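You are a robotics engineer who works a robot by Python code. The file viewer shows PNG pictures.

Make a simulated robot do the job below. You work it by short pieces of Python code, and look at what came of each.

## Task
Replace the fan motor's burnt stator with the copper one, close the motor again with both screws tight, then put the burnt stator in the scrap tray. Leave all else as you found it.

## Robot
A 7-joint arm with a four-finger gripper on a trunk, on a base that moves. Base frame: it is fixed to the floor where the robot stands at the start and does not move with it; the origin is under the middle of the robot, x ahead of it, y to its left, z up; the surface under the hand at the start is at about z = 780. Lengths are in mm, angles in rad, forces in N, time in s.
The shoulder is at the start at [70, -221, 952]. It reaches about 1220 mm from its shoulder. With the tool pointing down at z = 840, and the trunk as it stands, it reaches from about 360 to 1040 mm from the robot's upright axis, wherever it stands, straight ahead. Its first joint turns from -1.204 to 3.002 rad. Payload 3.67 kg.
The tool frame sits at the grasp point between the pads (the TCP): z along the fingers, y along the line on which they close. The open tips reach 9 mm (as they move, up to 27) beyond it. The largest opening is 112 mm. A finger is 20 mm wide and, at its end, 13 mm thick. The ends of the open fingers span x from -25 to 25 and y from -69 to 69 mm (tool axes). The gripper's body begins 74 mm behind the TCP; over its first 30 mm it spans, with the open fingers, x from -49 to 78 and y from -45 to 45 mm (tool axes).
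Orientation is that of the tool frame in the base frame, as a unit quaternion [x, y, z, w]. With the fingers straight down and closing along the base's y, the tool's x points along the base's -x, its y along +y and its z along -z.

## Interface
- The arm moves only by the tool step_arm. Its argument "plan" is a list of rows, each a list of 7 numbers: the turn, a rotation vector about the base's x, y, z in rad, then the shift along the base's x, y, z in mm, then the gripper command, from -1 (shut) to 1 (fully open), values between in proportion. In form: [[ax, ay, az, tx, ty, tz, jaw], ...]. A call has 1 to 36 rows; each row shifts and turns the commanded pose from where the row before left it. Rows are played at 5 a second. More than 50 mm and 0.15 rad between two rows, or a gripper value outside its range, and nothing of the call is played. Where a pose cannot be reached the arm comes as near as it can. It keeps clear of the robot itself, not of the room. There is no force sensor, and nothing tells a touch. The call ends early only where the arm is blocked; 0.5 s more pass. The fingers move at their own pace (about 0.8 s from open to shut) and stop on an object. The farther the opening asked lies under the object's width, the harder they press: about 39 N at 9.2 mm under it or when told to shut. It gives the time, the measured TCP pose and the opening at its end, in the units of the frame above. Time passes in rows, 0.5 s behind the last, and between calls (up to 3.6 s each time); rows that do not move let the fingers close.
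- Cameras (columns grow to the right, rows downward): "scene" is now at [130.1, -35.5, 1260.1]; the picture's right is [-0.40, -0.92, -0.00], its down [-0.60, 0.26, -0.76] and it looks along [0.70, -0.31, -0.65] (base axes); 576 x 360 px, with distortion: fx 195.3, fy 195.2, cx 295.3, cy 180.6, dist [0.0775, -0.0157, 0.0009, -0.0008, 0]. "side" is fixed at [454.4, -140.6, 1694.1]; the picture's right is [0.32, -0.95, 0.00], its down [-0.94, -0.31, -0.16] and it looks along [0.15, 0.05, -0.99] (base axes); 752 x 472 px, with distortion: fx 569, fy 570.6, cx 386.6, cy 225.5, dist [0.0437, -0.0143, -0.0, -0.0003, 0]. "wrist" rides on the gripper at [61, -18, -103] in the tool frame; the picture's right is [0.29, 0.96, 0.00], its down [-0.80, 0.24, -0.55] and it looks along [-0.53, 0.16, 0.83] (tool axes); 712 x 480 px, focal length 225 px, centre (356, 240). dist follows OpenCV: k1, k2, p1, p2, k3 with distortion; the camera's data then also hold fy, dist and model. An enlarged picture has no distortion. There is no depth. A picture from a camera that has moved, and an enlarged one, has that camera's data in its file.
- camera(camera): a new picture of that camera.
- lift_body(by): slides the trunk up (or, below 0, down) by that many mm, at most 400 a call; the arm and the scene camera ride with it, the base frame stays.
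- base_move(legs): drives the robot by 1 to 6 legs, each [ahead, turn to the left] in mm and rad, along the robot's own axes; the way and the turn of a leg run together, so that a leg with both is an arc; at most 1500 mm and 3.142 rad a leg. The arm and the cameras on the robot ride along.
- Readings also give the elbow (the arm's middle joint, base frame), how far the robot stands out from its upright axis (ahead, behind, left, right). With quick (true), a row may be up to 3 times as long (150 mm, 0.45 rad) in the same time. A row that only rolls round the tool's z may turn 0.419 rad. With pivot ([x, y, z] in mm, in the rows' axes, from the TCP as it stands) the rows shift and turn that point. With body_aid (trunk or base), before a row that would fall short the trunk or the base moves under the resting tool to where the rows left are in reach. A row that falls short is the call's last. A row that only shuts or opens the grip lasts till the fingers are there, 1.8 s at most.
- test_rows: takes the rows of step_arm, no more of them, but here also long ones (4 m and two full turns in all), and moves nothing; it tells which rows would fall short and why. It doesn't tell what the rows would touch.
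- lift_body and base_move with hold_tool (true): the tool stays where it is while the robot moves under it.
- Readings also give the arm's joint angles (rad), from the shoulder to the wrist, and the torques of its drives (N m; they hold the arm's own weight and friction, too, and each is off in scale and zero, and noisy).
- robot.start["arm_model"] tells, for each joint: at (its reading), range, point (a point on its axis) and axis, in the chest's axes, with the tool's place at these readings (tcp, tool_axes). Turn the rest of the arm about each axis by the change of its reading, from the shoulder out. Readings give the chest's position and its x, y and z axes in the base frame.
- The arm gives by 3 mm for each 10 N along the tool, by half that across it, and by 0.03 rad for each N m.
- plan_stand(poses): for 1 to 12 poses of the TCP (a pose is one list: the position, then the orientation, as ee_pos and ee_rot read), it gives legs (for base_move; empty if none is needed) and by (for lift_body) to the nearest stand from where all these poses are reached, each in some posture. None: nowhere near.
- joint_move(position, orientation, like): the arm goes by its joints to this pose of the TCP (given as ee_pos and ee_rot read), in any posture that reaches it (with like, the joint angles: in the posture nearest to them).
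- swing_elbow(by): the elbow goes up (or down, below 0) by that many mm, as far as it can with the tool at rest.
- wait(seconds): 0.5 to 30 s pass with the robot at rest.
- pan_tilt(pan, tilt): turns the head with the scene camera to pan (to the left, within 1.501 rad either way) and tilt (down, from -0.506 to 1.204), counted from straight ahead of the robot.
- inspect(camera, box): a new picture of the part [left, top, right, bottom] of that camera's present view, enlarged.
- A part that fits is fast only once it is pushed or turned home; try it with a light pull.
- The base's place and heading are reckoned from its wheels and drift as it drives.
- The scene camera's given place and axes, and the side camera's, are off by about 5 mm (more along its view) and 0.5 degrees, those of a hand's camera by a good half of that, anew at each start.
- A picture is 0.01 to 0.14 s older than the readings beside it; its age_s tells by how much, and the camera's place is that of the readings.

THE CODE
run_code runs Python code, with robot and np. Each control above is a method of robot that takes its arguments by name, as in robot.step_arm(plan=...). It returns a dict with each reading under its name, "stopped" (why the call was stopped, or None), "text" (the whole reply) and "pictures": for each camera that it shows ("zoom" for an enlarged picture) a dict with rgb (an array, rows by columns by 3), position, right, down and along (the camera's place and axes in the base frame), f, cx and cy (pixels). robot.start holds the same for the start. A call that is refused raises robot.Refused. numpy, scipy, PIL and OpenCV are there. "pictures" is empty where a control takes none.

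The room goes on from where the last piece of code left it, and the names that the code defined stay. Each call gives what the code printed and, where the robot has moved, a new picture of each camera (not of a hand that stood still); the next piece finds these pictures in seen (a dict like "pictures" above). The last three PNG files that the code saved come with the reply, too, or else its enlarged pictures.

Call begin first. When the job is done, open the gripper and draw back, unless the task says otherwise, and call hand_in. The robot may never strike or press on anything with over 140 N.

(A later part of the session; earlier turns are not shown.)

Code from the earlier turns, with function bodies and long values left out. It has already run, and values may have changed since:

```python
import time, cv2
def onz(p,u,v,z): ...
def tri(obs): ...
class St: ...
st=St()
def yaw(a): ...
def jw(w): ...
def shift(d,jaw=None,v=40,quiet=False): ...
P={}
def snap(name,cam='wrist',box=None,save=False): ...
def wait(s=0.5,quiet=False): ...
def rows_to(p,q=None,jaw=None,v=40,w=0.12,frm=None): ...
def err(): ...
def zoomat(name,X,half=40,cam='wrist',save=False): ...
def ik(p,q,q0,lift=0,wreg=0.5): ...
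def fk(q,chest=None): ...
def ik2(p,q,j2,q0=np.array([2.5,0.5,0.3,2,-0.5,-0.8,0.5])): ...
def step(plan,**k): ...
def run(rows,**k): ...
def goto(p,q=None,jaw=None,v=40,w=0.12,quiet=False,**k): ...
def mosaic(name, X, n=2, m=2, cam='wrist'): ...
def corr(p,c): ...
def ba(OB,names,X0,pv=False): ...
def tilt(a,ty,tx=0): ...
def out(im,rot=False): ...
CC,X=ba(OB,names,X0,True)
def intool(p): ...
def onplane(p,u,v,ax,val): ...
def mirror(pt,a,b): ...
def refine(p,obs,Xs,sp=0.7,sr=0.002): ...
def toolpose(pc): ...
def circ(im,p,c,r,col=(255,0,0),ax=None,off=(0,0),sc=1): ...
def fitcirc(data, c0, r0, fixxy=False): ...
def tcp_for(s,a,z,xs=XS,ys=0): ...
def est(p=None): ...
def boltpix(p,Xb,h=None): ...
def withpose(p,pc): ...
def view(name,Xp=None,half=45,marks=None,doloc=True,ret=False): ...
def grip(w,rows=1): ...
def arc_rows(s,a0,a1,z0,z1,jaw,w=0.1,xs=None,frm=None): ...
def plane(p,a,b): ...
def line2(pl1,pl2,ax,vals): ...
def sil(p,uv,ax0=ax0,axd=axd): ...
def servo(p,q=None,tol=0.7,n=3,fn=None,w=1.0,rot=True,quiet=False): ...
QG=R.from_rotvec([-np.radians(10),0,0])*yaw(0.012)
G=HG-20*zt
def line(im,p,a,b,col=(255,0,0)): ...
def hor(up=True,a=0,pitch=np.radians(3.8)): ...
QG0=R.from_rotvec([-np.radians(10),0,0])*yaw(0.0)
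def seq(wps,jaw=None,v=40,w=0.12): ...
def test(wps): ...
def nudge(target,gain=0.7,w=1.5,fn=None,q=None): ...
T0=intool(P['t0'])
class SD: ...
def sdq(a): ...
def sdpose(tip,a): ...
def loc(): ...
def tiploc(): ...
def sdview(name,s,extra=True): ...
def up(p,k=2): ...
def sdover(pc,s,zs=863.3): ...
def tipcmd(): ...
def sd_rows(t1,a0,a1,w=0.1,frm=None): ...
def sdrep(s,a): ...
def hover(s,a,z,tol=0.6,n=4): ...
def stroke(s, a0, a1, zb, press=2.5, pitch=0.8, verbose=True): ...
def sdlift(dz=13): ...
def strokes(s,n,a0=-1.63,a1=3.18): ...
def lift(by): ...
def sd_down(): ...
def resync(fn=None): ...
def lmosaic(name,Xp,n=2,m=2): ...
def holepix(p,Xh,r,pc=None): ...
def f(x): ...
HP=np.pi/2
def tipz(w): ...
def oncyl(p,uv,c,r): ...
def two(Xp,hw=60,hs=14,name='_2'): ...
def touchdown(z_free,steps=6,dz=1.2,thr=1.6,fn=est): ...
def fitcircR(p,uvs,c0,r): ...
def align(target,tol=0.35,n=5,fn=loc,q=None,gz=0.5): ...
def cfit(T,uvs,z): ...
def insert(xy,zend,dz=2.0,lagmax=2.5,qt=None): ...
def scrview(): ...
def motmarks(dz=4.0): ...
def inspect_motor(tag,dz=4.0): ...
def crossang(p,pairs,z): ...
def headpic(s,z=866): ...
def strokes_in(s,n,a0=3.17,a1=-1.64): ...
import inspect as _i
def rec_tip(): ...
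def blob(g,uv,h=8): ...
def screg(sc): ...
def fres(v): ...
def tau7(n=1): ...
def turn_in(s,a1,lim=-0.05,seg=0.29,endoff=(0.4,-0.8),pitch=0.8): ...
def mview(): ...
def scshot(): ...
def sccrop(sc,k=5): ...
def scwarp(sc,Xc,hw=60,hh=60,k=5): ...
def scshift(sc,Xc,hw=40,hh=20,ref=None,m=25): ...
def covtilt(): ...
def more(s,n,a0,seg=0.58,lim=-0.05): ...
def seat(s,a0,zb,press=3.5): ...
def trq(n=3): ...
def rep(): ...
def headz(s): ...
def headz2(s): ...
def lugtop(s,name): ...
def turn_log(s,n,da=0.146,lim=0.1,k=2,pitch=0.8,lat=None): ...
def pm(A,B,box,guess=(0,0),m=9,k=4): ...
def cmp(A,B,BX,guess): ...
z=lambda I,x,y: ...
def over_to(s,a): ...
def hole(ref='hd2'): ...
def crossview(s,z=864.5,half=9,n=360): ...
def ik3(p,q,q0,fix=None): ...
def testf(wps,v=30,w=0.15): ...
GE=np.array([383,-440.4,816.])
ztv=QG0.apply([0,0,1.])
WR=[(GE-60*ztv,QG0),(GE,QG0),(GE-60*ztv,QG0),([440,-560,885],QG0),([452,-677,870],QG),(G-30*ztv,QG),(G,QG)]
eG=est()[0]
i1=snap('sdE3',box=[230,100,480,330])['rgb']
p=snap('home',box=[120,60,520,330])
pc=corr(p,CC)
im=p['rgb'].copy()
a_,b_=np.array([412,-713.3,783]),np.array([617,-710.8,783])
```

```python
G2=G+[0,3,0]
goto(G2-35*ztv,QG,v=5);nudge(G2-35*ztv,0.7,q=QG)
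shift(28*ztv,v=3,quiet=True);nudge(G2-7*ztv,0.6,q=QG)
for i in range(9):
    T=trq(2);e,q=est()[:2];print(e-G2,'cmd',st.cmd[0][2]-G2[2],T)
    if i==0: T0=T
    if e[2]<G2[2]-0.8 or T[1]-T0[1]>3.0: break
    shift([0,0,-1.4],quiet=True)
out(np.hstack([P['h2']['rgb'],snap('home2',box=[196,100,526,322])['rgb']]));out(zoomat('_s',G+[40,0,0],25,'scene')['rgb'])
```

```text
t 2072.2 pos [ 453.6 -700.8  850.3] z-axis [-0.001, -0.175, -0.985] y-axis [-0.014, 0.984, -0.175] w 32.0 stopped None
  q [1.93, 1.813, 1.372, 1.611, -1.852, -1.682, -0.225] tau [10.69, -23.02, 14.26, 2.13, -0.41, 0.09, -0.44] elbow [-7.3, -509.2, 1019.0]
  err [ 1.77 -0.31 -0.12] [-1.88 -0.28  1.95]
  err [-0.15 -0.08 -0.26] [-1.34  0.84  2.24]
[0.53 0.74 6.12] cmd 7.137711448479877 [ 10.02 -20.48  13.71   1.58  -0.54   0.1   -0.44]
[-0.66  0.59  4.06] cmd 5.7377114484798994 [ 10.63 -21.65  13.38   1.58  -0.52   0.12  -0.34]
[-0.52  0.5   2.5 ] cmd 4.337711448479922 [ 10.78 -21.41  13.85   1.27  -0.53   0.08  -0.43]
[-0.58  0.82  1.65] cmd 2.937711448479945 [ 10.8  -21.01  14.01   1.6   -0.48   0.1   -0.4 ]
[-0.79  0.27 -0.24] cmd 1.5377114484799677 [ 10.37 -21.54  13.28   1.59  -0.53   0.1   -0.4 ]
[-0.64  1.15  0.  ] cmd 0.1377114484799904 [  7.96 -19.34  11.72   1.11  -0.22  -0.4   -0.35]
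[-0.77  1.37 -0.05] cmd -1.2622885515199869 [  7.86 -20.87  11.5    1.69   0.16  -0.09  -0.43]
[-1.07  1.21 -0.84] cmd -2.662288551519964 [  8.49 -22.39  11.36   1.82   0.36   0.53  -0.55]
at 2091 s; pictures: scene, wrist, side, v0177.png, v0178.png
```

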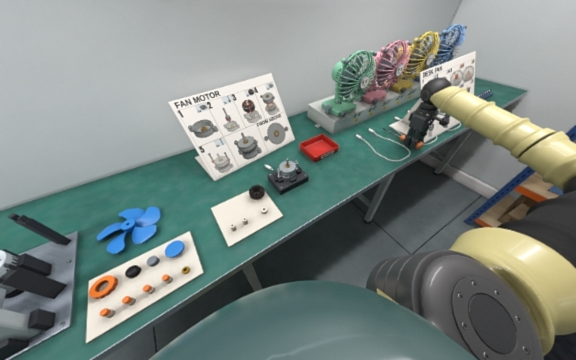

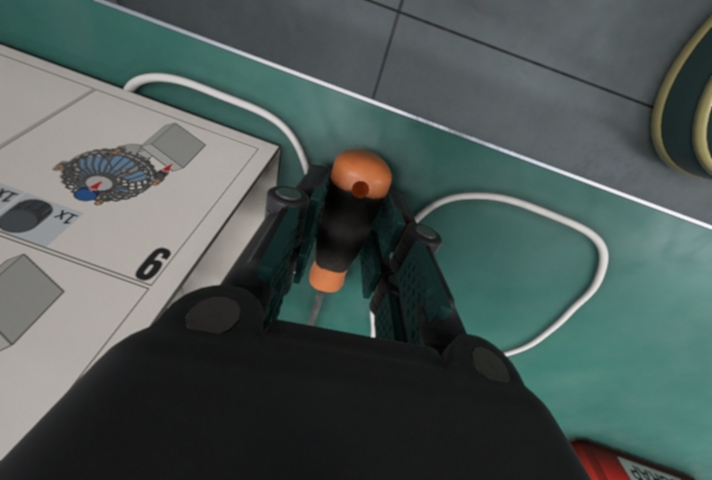

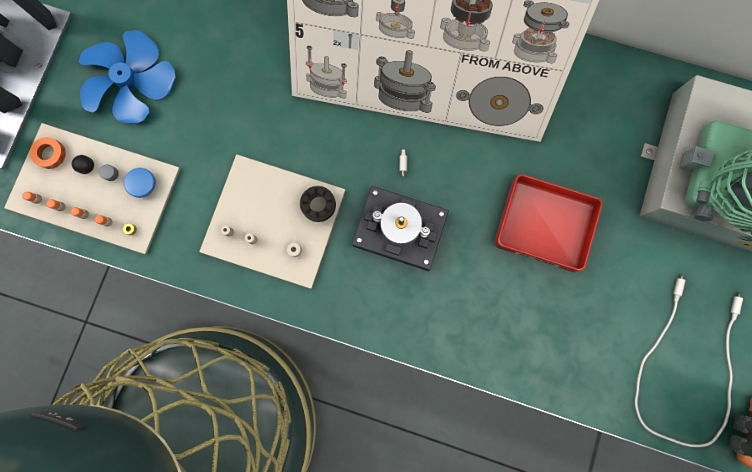

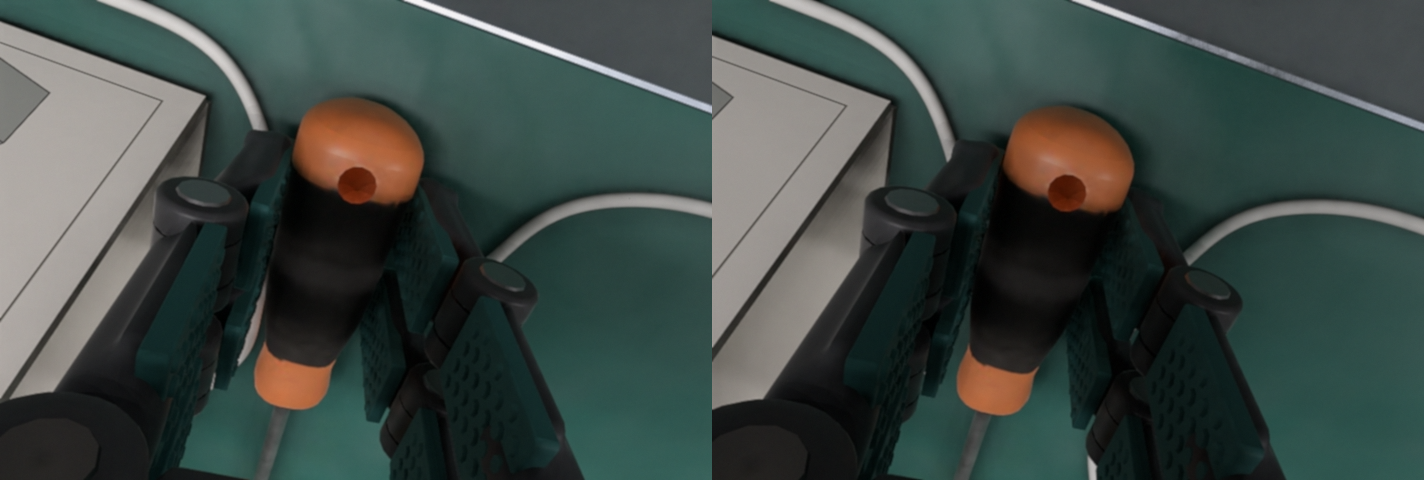

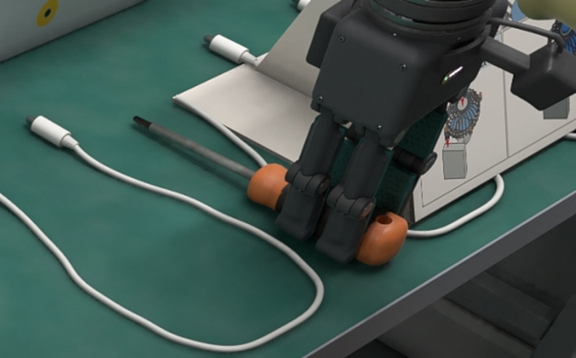

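```python
shift([0,0,2.2],quiet=True)
grip(28);grip(33);grip(38);wait(.5,True);grip(46);wait(1,True)
shift(-35*ztv,v=4,quiet=True);wait(0.5,True)
i1=snap('home3',box=[206,80,506,282])['rgb']
goto([452,-680,875],QG,v=8,quiet=True)
goto([470,-580,930],yaw(0),v=12,w=0.04);wait(1,True)
out(np.hstack([P['h0']['rgb'],i1]));out(zoomat('_s',G+[40,0,0],25,'scene')['rgb'])
```

```text
t 2104.8 pos [ 472.4 -580.3  928.9] z-axis [0.0, 0.0, -1.0] y-axis [0.0, 1.0, 0.0] w 45.7 stopped None
  q [1.991, 1.772, 1.442, 1.735, -1.628, -1.866, -0.028] tau [11.62, -24.18, 12.18, 0.3, -0.08, 0.05, -0.45] elbow [14.0, -510.5, 1023.8]
at 2106 s; pictures: scene, wrist, side, v0179.png, v0180.png
```

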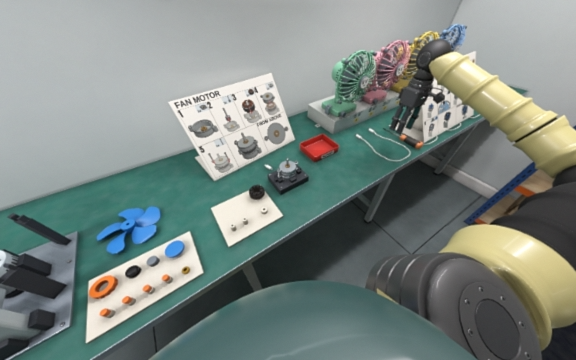

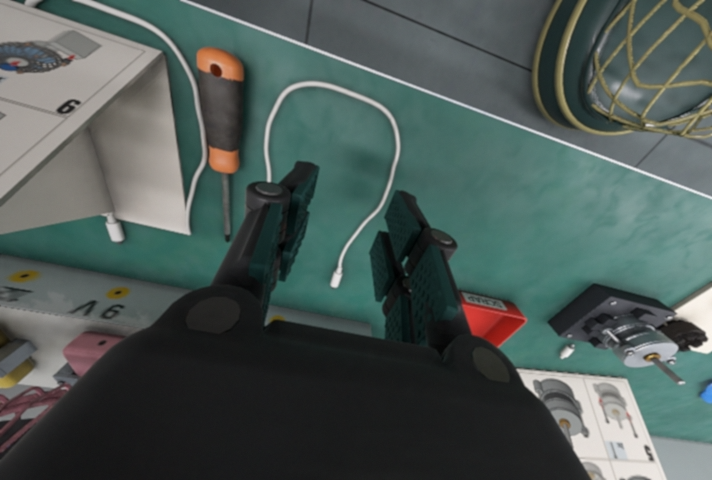

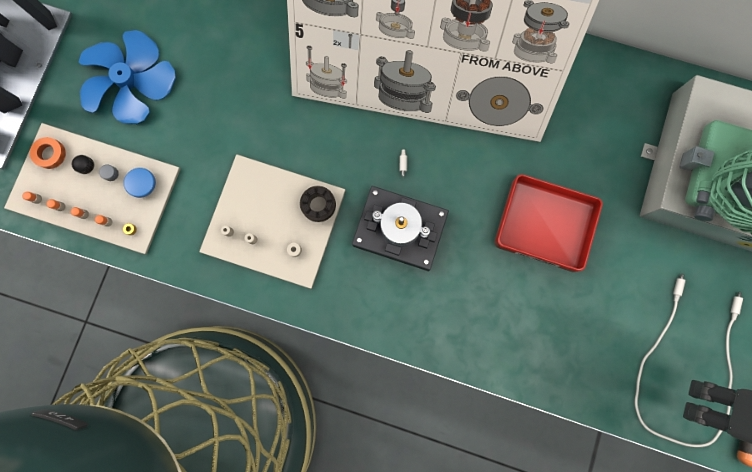

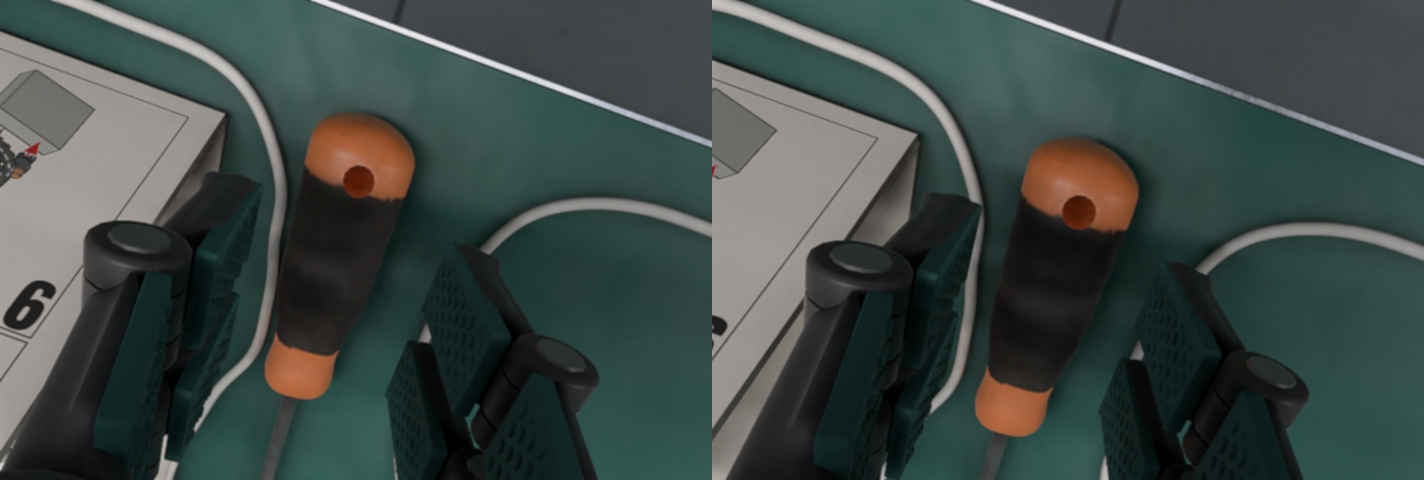

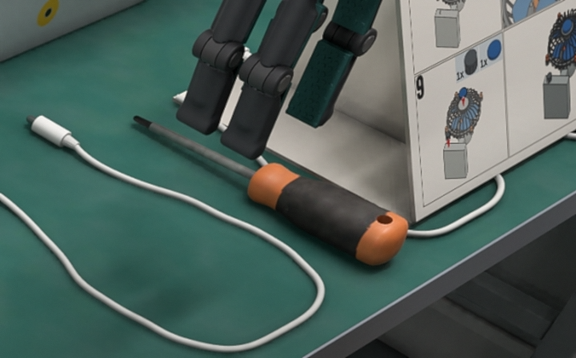

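```python
goto([600,-400,950],yaw(0),jaw=1,v=15,quiet=True)
goto([700,-335,950],yaw(0),v=15);wait(1.5,True);resync()
p1=corr(snap('tr0',box=[226,60,486,235]),CC)
goto([660,-325,950],yaw(HP),v=12,w=0.1);wait(1.5,True)
p2=corr(snap('tr1',box=[206,50,506,252]),CC)
out(p1['rgb']);out(p2['rgb'])
```

```text
t 2112.1 pos [ 703.  -337.3  948.3] z-axis [-0.004, -0.0, -1.0] y-axis [-0.002, 1.0, 0.0] w 111.9 stopped None
  q [1.967, 1.276, 1.309, 1.651, -1.449, -1.681, 0.382] tau [32.05, -17.47, 13.18, -1.85, -0.27, 0.03, -0.41] elbow [245.0, -479.1, 1114.7]
resync [ 2.28 -0.51 -0.52]
t 2117.3 pos [ 660.3 -324.4  947.9] z-axis [-0.004, 0.001, -1.0] y-axis [-1.0, -0.0, 0.004] w 111.9 stopped None
  q [1.941, 1.347, 1.361, 1.772, -1.457, -1.705, -1.134] tau [28.54, -16.99, 12.76, -2.03, -0.17, 0.02, -0.35] elbow [218.2, -494.3, 1105.8]
at 2119 s; pictures: scene, wrist, side, v0181.png, v0182.png
```

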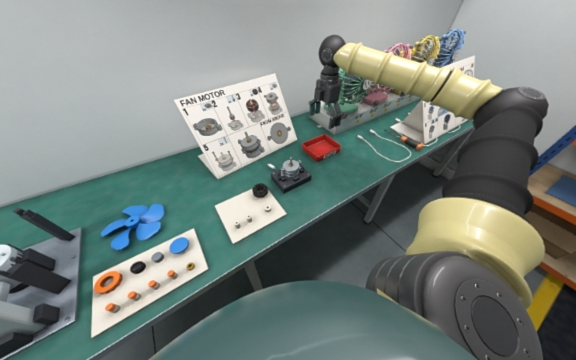

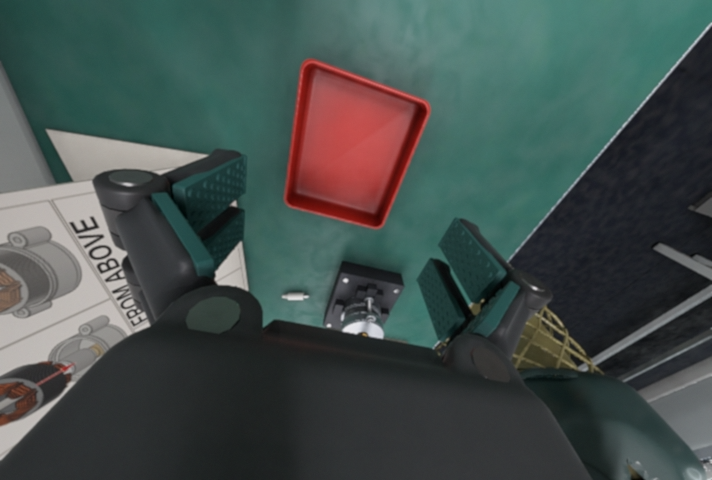

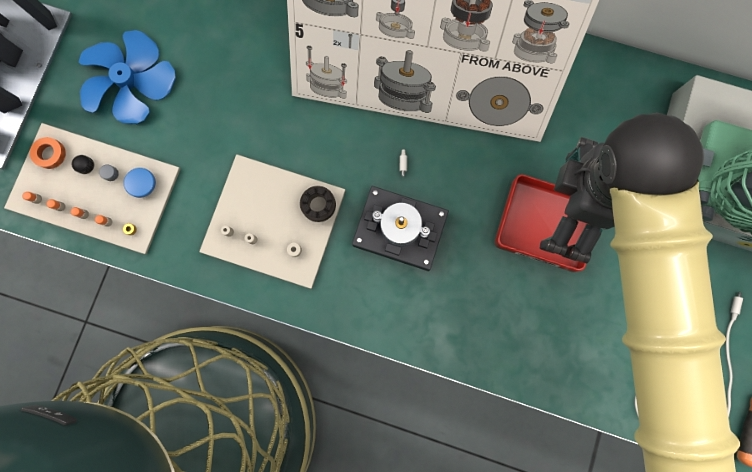

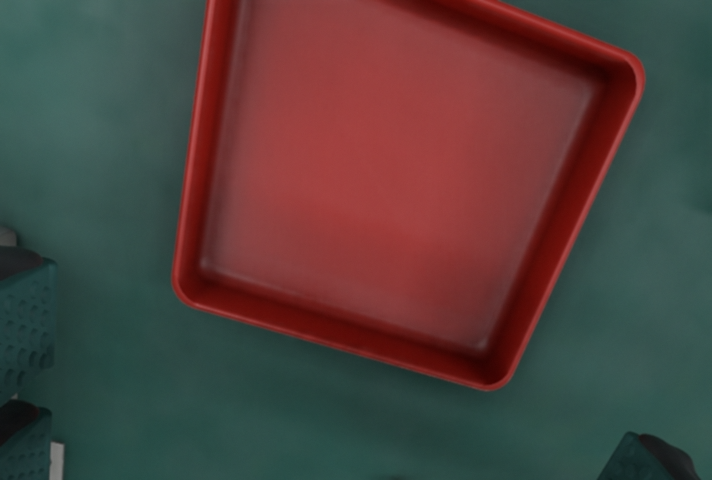

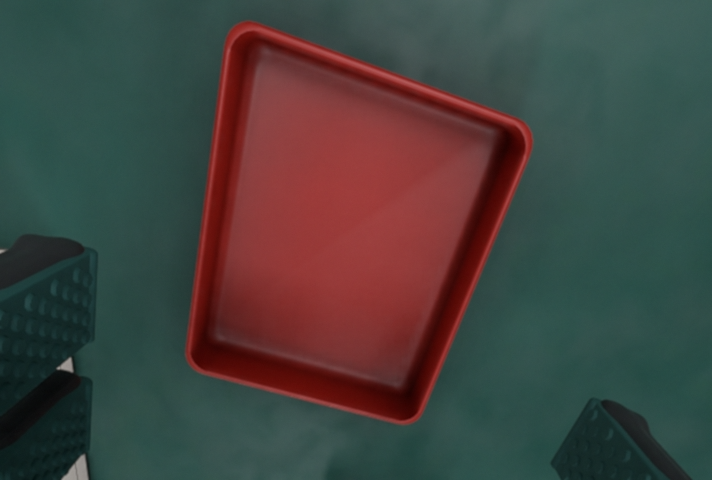

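```python
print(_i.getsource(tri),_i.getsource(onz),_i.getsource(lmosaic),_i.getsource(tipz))
for a,b in [((178,300),(233,26)),((505,386),(190,366)),((640,60),(414,421))]:
    try: print(tri([(p1,a),(p2,b)]))
    except Exception as ex: print(ex)
for z_ in (808,812,816):
    print(z_,[np.round(onz(p2,*uv,z_),1) if onz.__code__.co_argcount==4 else np.round(onz(p2,uv,z_),1) for uv in [(233,26),(190,366),(414,421),(529,126)]])
goto([600,-200,965],yaw(HP),v=15,quiet=True)
goto([575.7,28.3,930],yaw(HP),jaw=jw(72),v=15);wait(1.5,True);resync(loc)
```

```text
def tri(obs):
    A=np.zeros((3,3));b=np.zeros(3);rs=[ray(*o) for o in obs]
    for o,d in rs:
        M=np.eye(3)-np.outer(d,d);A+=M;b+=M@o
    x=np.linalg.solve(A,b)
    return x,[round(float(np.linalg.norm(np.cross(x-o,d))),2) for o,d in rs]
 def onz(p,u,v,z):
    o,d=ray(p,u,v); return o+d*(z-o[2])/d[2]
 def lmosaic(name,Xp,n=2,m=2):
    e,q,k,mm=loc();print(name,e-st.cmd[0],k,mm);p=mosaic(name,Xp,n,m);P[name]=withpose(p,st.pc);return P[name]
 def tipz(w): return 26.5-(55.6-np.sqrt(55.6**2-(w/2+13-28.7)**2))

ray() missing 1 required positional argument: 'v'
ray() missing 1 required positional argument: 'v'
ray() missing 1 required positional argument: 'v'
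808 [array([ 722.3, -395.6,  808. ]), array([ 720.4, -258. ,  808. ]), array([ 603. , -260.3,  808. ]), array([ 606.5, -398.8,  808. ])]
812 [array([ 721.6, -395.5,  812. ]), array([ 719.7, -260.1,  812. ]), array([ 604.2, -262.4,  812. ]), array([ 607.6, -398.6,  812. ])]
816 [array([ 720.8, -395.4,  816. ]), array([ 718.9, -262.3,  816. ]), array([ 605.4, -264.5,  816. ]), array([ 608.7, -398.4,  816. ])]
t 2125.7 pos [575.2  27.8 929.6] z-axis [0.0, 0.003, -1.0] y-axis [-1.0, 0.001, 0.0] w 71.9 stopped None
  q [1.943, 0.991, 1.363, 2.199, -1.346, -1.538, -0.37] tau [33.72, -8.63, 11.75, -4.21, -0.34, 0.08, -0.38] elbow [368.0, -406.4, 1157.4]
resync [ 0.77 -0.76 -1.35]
at 2127 s; pictures: scene, wrist, side, 6299_zoom.png, 6301_zoom.png
```

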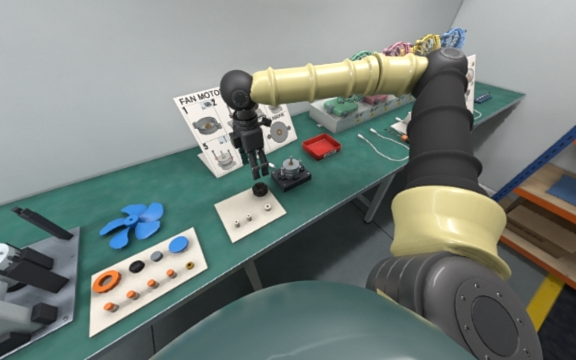

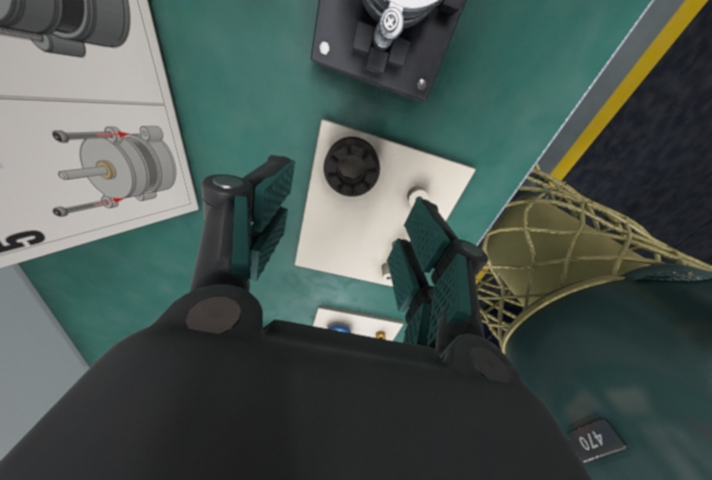

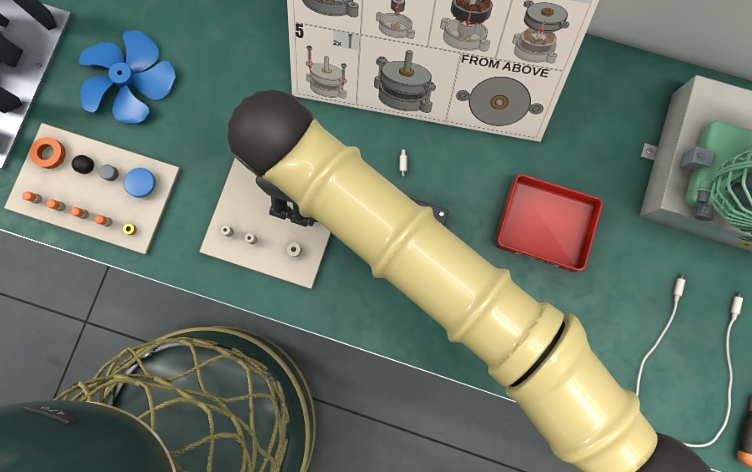

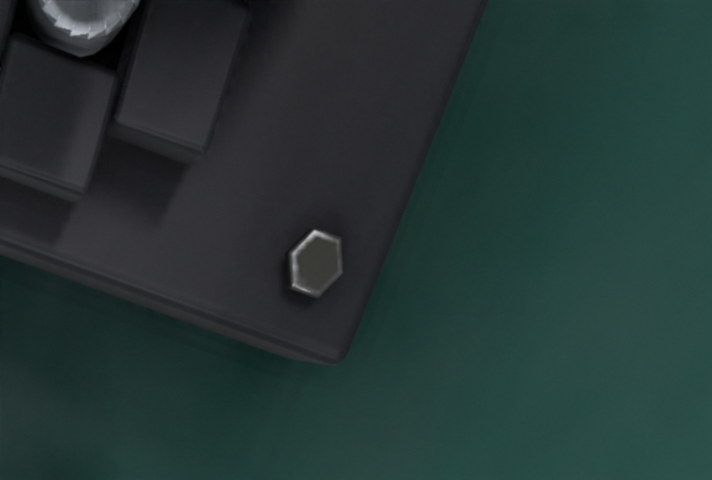

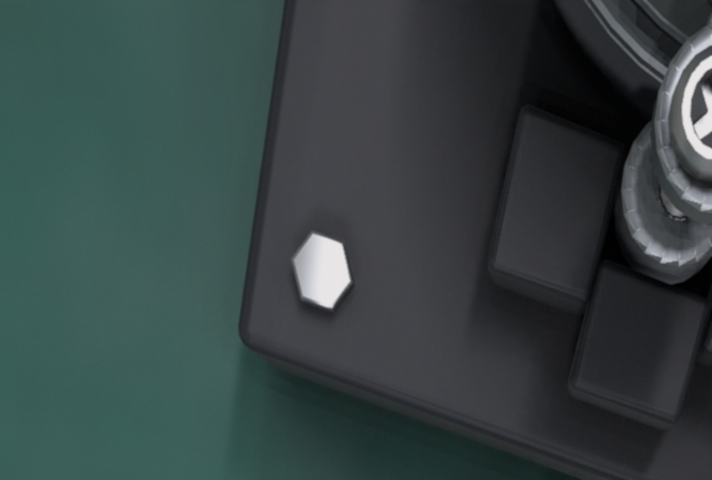

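```python
for a,b in [((178,300),(233,26)),((505,386),(190,366)),((640,60),(414,421))]: print(tri([(p1,*a),(p2,*b)]))
SB=np.array([575.7,28.3])
goto([*SB,875],yaw(HP),v=8,quiet=True);nudge([*SB,875],0.7,q=yaw(HP));nudge([*SB,875],0,q=yaw(HP))
p=zoomat('sb',np.r_[SB,805],70);pc=corr(p,CC);im=p['rgb'].copy()
for z_ in (797,811): circ(im,pc,np.r_[SB,z_],27.2)
out(cv2.resize(im,None,fx=1.5,fy=1.5,interpolation=cv2.INTER_CUBIC));out(zoomat('_s',np.r_[SB,830],25,'scene')['rgb'])
```

```text
(array([ 720.99, -394.11,  820.61]), [1.55, 1.55])
(array([ 721.44, -256.61,  807.56]), [1.32, 1.32])
(array([ 605.22, -264.37,  815.64]), [0.09, 0.09])
  err [-0.57  1.87 -1.37] [ 2.05  0.46 -1.73]
  err [ 0.41  1.1  -1.08] [ 1.83  0.61 -1.62]
at 2133 s; pictures: scene, wrist, side, v0183.png, v0184.png
```

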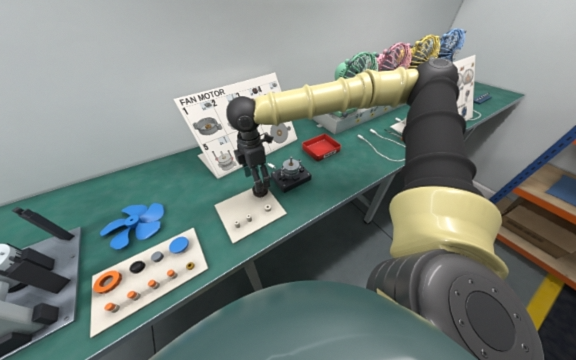

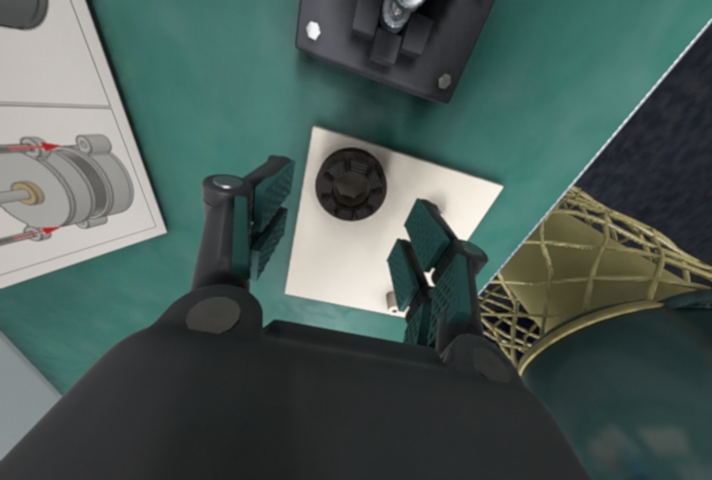

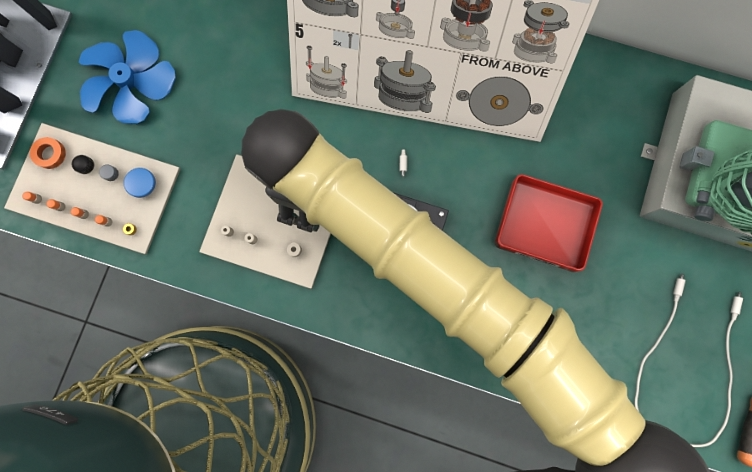

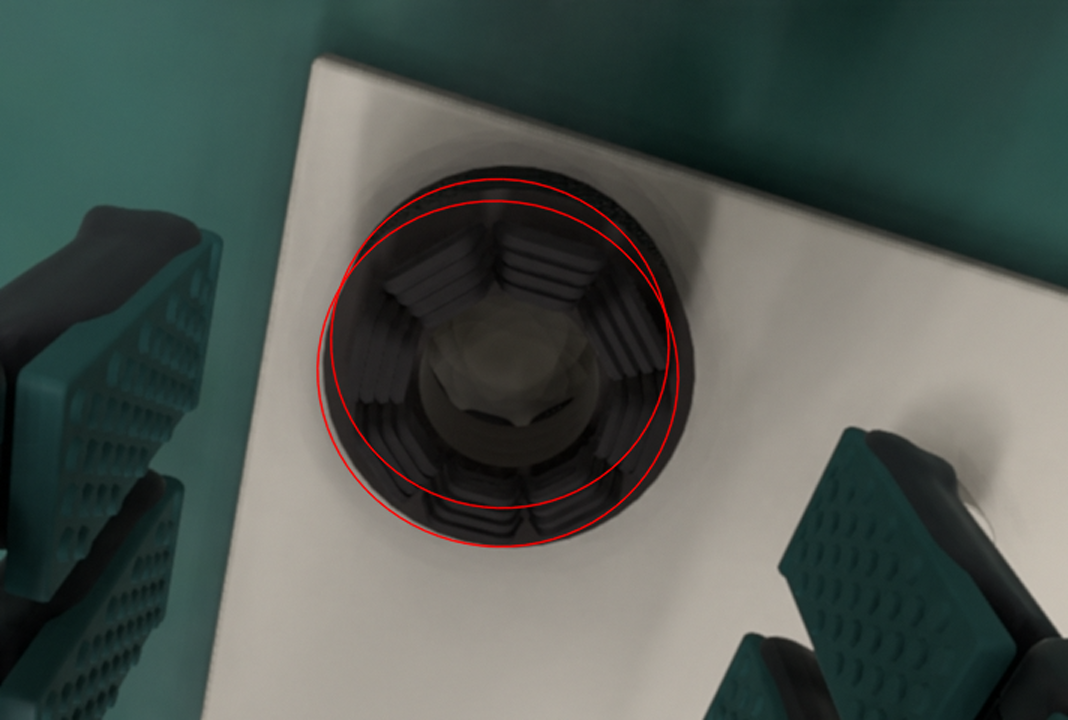

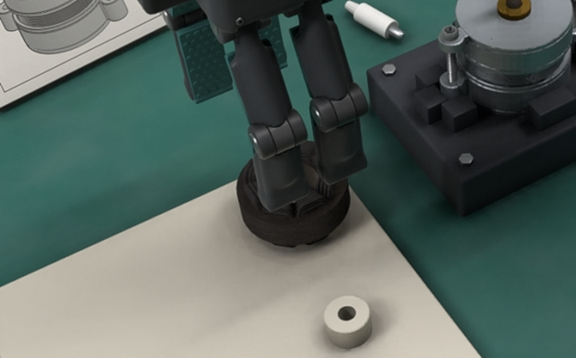

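```python
SB=np.array([574.4,27.0])
goto([*SB,845],yaw(HP),v=5,quiet=True);nudge([*SB,845],0.7,q=yaw(HP))
shift([0,0,-16.5],v=3,quiet=True);nudge([*SB,828.5],0.6,q=yaw(HP));nudge([*SB,828.5],0,q=yaw(HP))
grip(60);grip(52);grip(43);wait(1);eS=est()[0];print(eS)
i1=snap('sb1',box=[226,120,486,295])['rgb']
shift([0,0,20],v=2.5);wait(1,True)
out(np.hstack([i1,snap('sb2',box=[226,120,486,295])['rgb']]));out(zoomat('_s',np.r_[SB,830],25,'scene')['rgb'])
```

```text
err [ 1.11  2.29 -0.61] [ 2.21  0.1  -1.54]
  err [-0.77  1.07 -0.05] [ 2.4   0.17 -2.01]
  err [-0.19  1.02  0.08] [ 1.06  0.73 -1.85]
t 2144.4 pos [575.4  26.7 827.5] z-axis [-0.001, 0.001, -1.0] y-axis [-1.0, 0.001, 0.001] w 54.2 stopped None
  q [1.834, 0.991, 1.269, 2.225, -1.504, -1.419, -0.347] tau [33.62, -8.82, 11.43, -1.33, 0.07, 0.52, -0.27] elbow [378.7, -407.1, 1121.4]
[575.32  26.96 828.24]
t 2146.5 pos [575.6  25.9 847.1] z-axis [-0.001, 0.001, -1.0] y-axis [-1.0, 0.001, 0.001] w 54.2 stopped None
  q [1.829, 1.0, 1.302, 2.224, -1.487, -1.447, -0.354] tau [36.32, -7.47, 12.81, -2.06, -0.12, -0.06, -0.32] elbow [373.9, -406.9, 1127.7]
at 2147 s; pictures: scene, wrist, side, v0185.png, v0186.png
```

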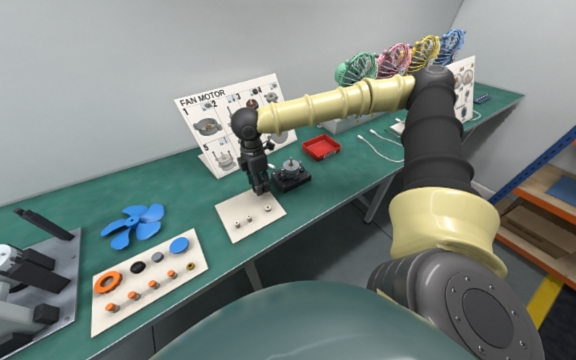

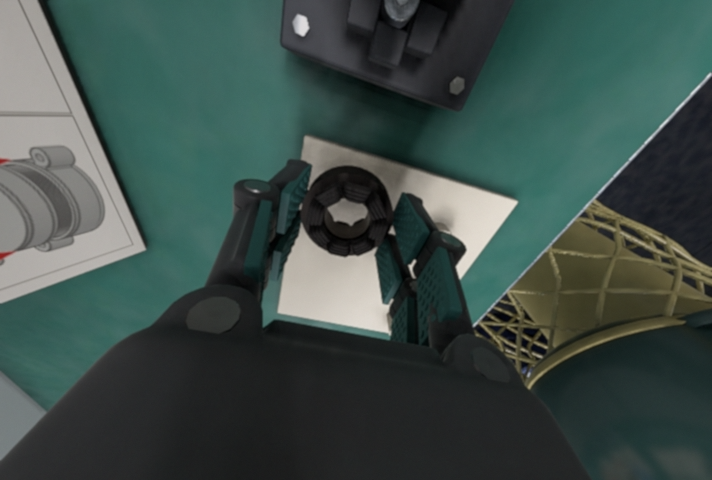

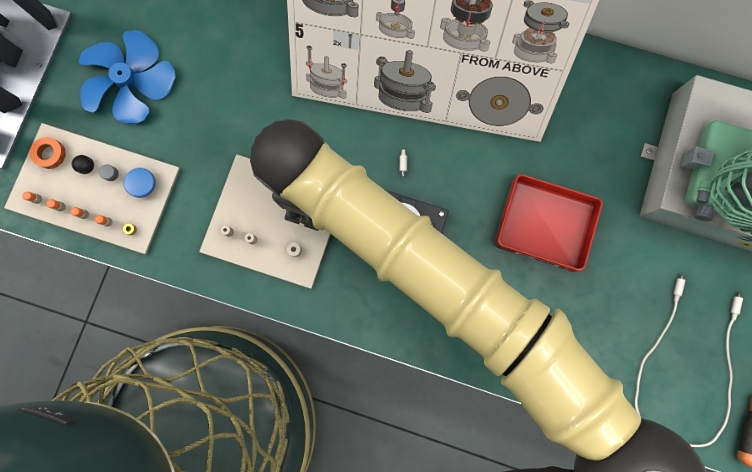

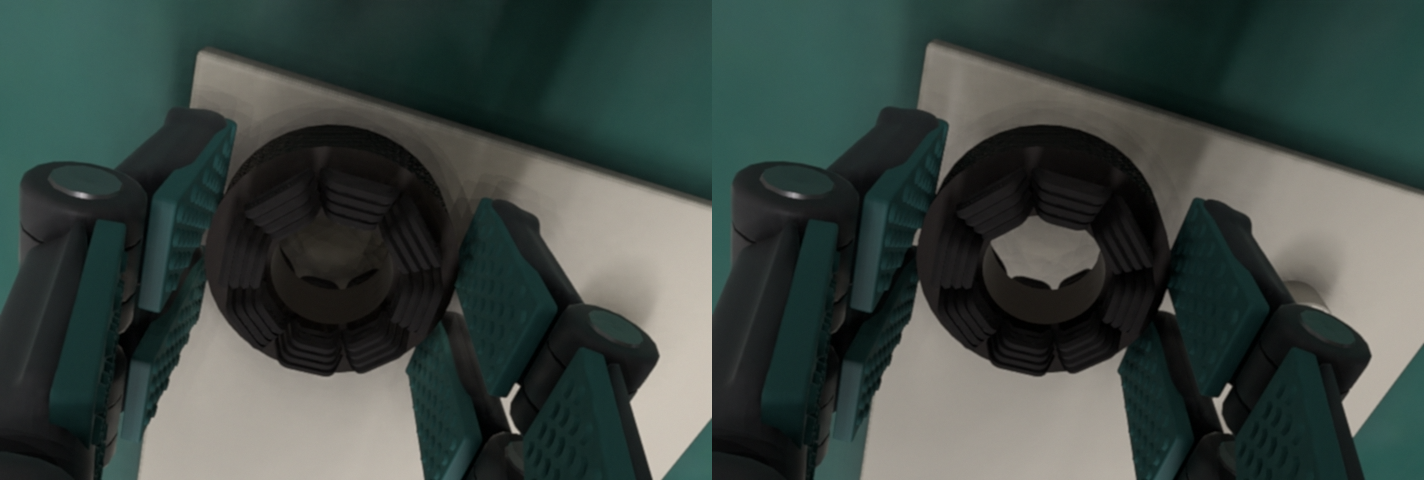

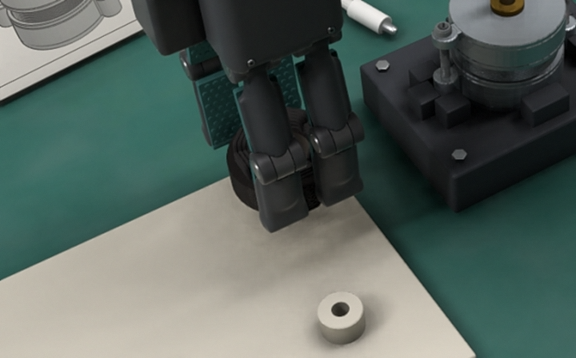

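```python
TC=np.array([663,-329.])
goto([575,27,975],yaw(HP),v=10,quiet=True)
goto([570,-200,975],yaw(0.7),v=12,w=0.05,quiet=True)
goto([*TC,950],yaw(0),v=10,w=0.05)
goto([*TC,875],yaw(0),v=8,quiet=True);nudge([*TC,875],0.7,q=yaw(0));nudge([*TC,875],0,q=yaw(0))
out(zoomat('_s',np.r_[TC,830],28,'scene')['rgb'])
```

```text
t 2159.0 pos [ 663.3 -324.7  948.3] z-axis [0.002, 0.002, -1.0] y-axis [-0.0, 1.0, 0.002] w 54.2 stopped None
  q [2.039, 1.34, 1.255, 1.766, -1.442, -1.684, 0.431] tau [29.33, -20.98, 14.17, -2.58, -0.21, 0.06, -0.34] elbow [214.1, -492.0, 1110.7]
  err [ 0.1   3.56 -1.77] [ 2.77 -2.84  1.59]
  err [ 0.98  2.45 -0.62] [-0.37  1.79 -3.51]
at 2166 s; pictures: scene, wrist, side, v0187.png
```

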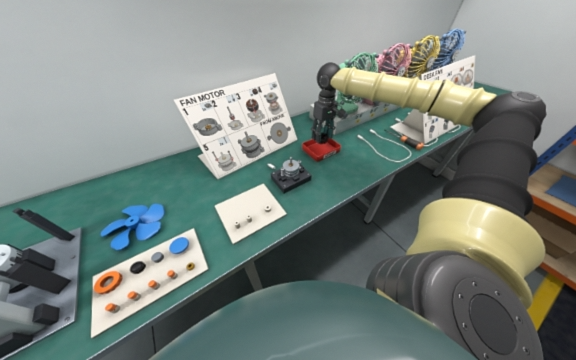

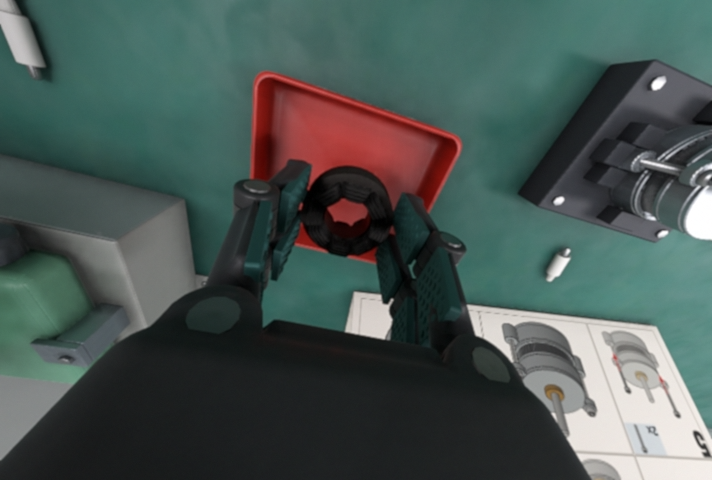

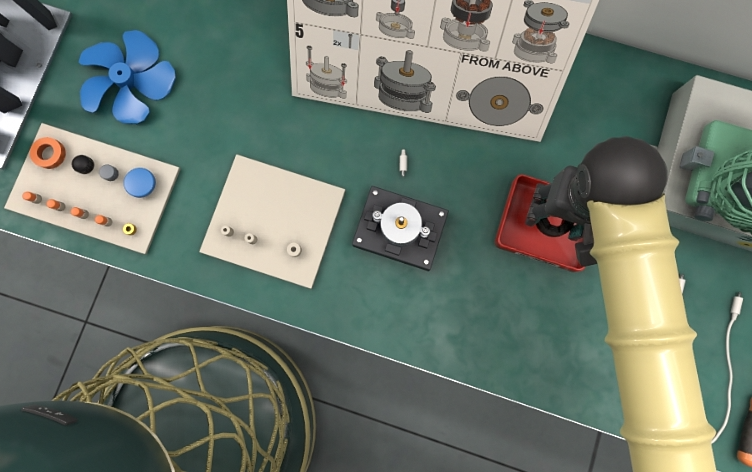

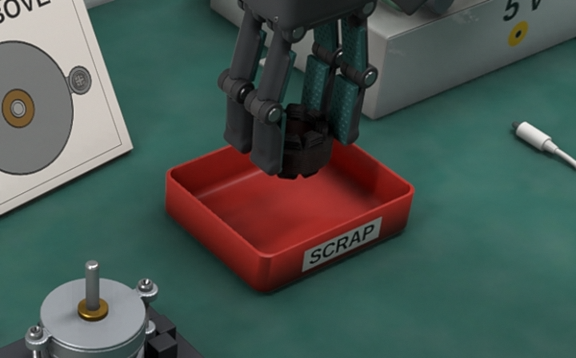

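```python
shift([0,-1.5,-35],v=4,quiet=True)
e=touchdown(831,steps=11,dz=1.2,thr=1.6)
out(zoomat('_s',np.r_[TC,820],24,'scene')['rgb'])
```

```text
free [ 662.24 -329.98  831.25] -1.8310693800643776 [ 30.   -15.04  14.68  -1.16  -0.21   0.06  -0.29]
[ 663.11 -330.02  830.27] lag 0.2 [ 0.11 -0.42 -0.21 -0.49 -0.02 -0.12 -0.11]
[ 663.48 -328.99  829.44] lag 0.6 [ 0.69  0.33 -0.76  0.16  0.07 -0.05 -0.14]
[ 663.67 -329.41  828.36] lag 0.7 [ 0.88  0.07 -0.01 -0.25  0.02 -0.01 -0.07]
[ 663.17 -329.23  826.39] lag -0.1 [ 0.45 -0.01 -0.12 -1.17 -0.12 -0.1  -0.07]
[ 663.44 -330.54  824.4 ] lag -0.8 [-0.2   0.14 -0.08 -0.2   0.02 -0.06 -0.13]
[ 662.29 -330.86  824.4 ] lag 0.3 [-1.58  0.98 -1.62 -0.24 -0.01 -0.36 -0.09]
[ 661.79 -331.01  824.39] lag 1.5 [-1.3   0.19 -1.5  -0.39 -0.08 -0.27 -0.16]
[ 662.11 -330.92  824.36] lag 2.7 [-3.09 -0.61 -2.69 -0.01 -0.04  0.33 -0.07]
at 2181 s; pictures: scene, wrist, side, v0188.png
```

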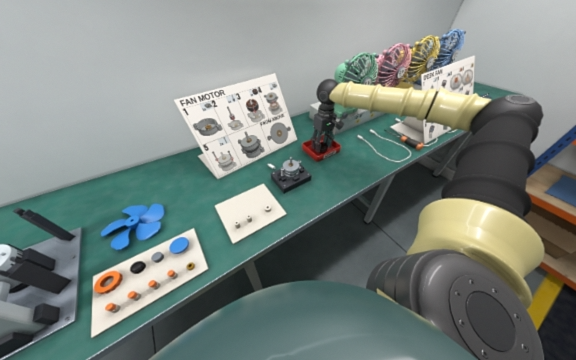

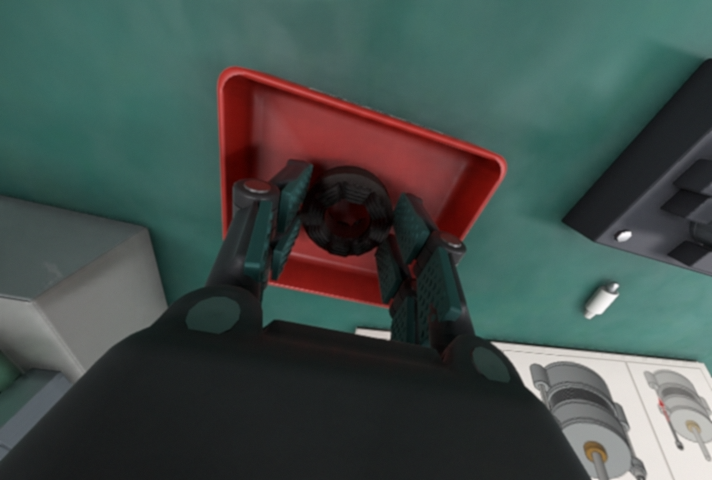

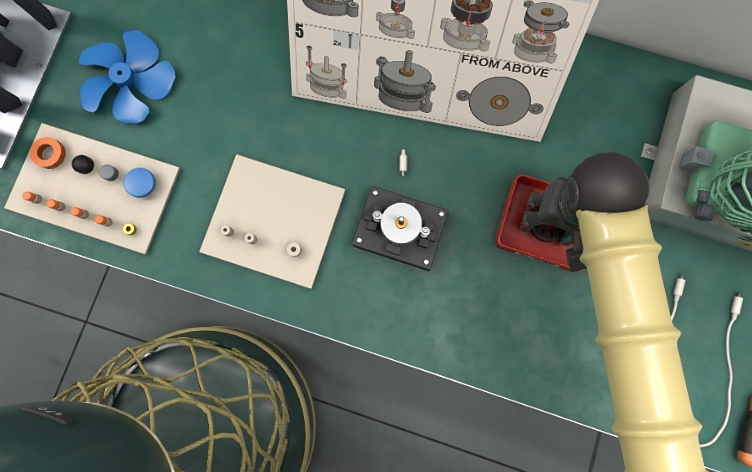

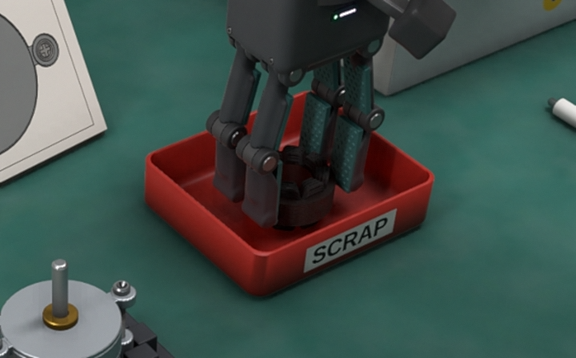

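```python
shift([0,0,2.5],quiet=True)
grip(52);grip(58);grip(68);wait(0.5,True)
shift([0,0,50],v=5,quiet=True)
goto([640,-329,950],yaw(0),v=12,quiet=True);grip(112);wait(1,True)
i1=snap('fin_tray',box=[226,90,486,265])['rgb']
goto([480,-330,1030],yaw(0),jaw=1,v=15);wait(2)
out(np.hstack([i1,cv2.resize(zoomat('_s',np.r_[620,-230,830],42,'scene')['rgb'],(772,480),interpolation=cv2.INTER_CUBIC)]))
s0=robot.start['pictures']['side']['rgb'];s1=snap('side_end','side')['rgb']
out(np.vstack([s0,s1]))
```

```text
t 2194.8 pos [ 479.6 -328.3 1028.9] z-axis [0.002, 0.004, -1.0] y-axis [0.006, 1.0, 0.004] w 111.6 stopped None
  q [2.244, 1.625, 1.356, 2.086, -1.36, -1.981, 0.532] tau [15.54, -29.97, 10.76, -3.44, -0.16, -0.1, -0.33] elbow [85.3, -517.1, 1053.7]
t 2196.8 pos [ 479.6 -328.4 1029. ] z-axis [0.0, 0.006, -1.0] y-axis [0.006, 1.0, 0.006] w 111.6 stopped None
  q [2.244, 1.623, 1.356, 2.086, -1.36, -1.981, 0.532] tau [15.91, -29.92, 10.52, -3.1, -0.14, -0.05, -0.36] elbow [85.3, -517.1, 1053.7]
at 2197 s; pictures: scene, wrist, side, v0189.png, v0190.png
```

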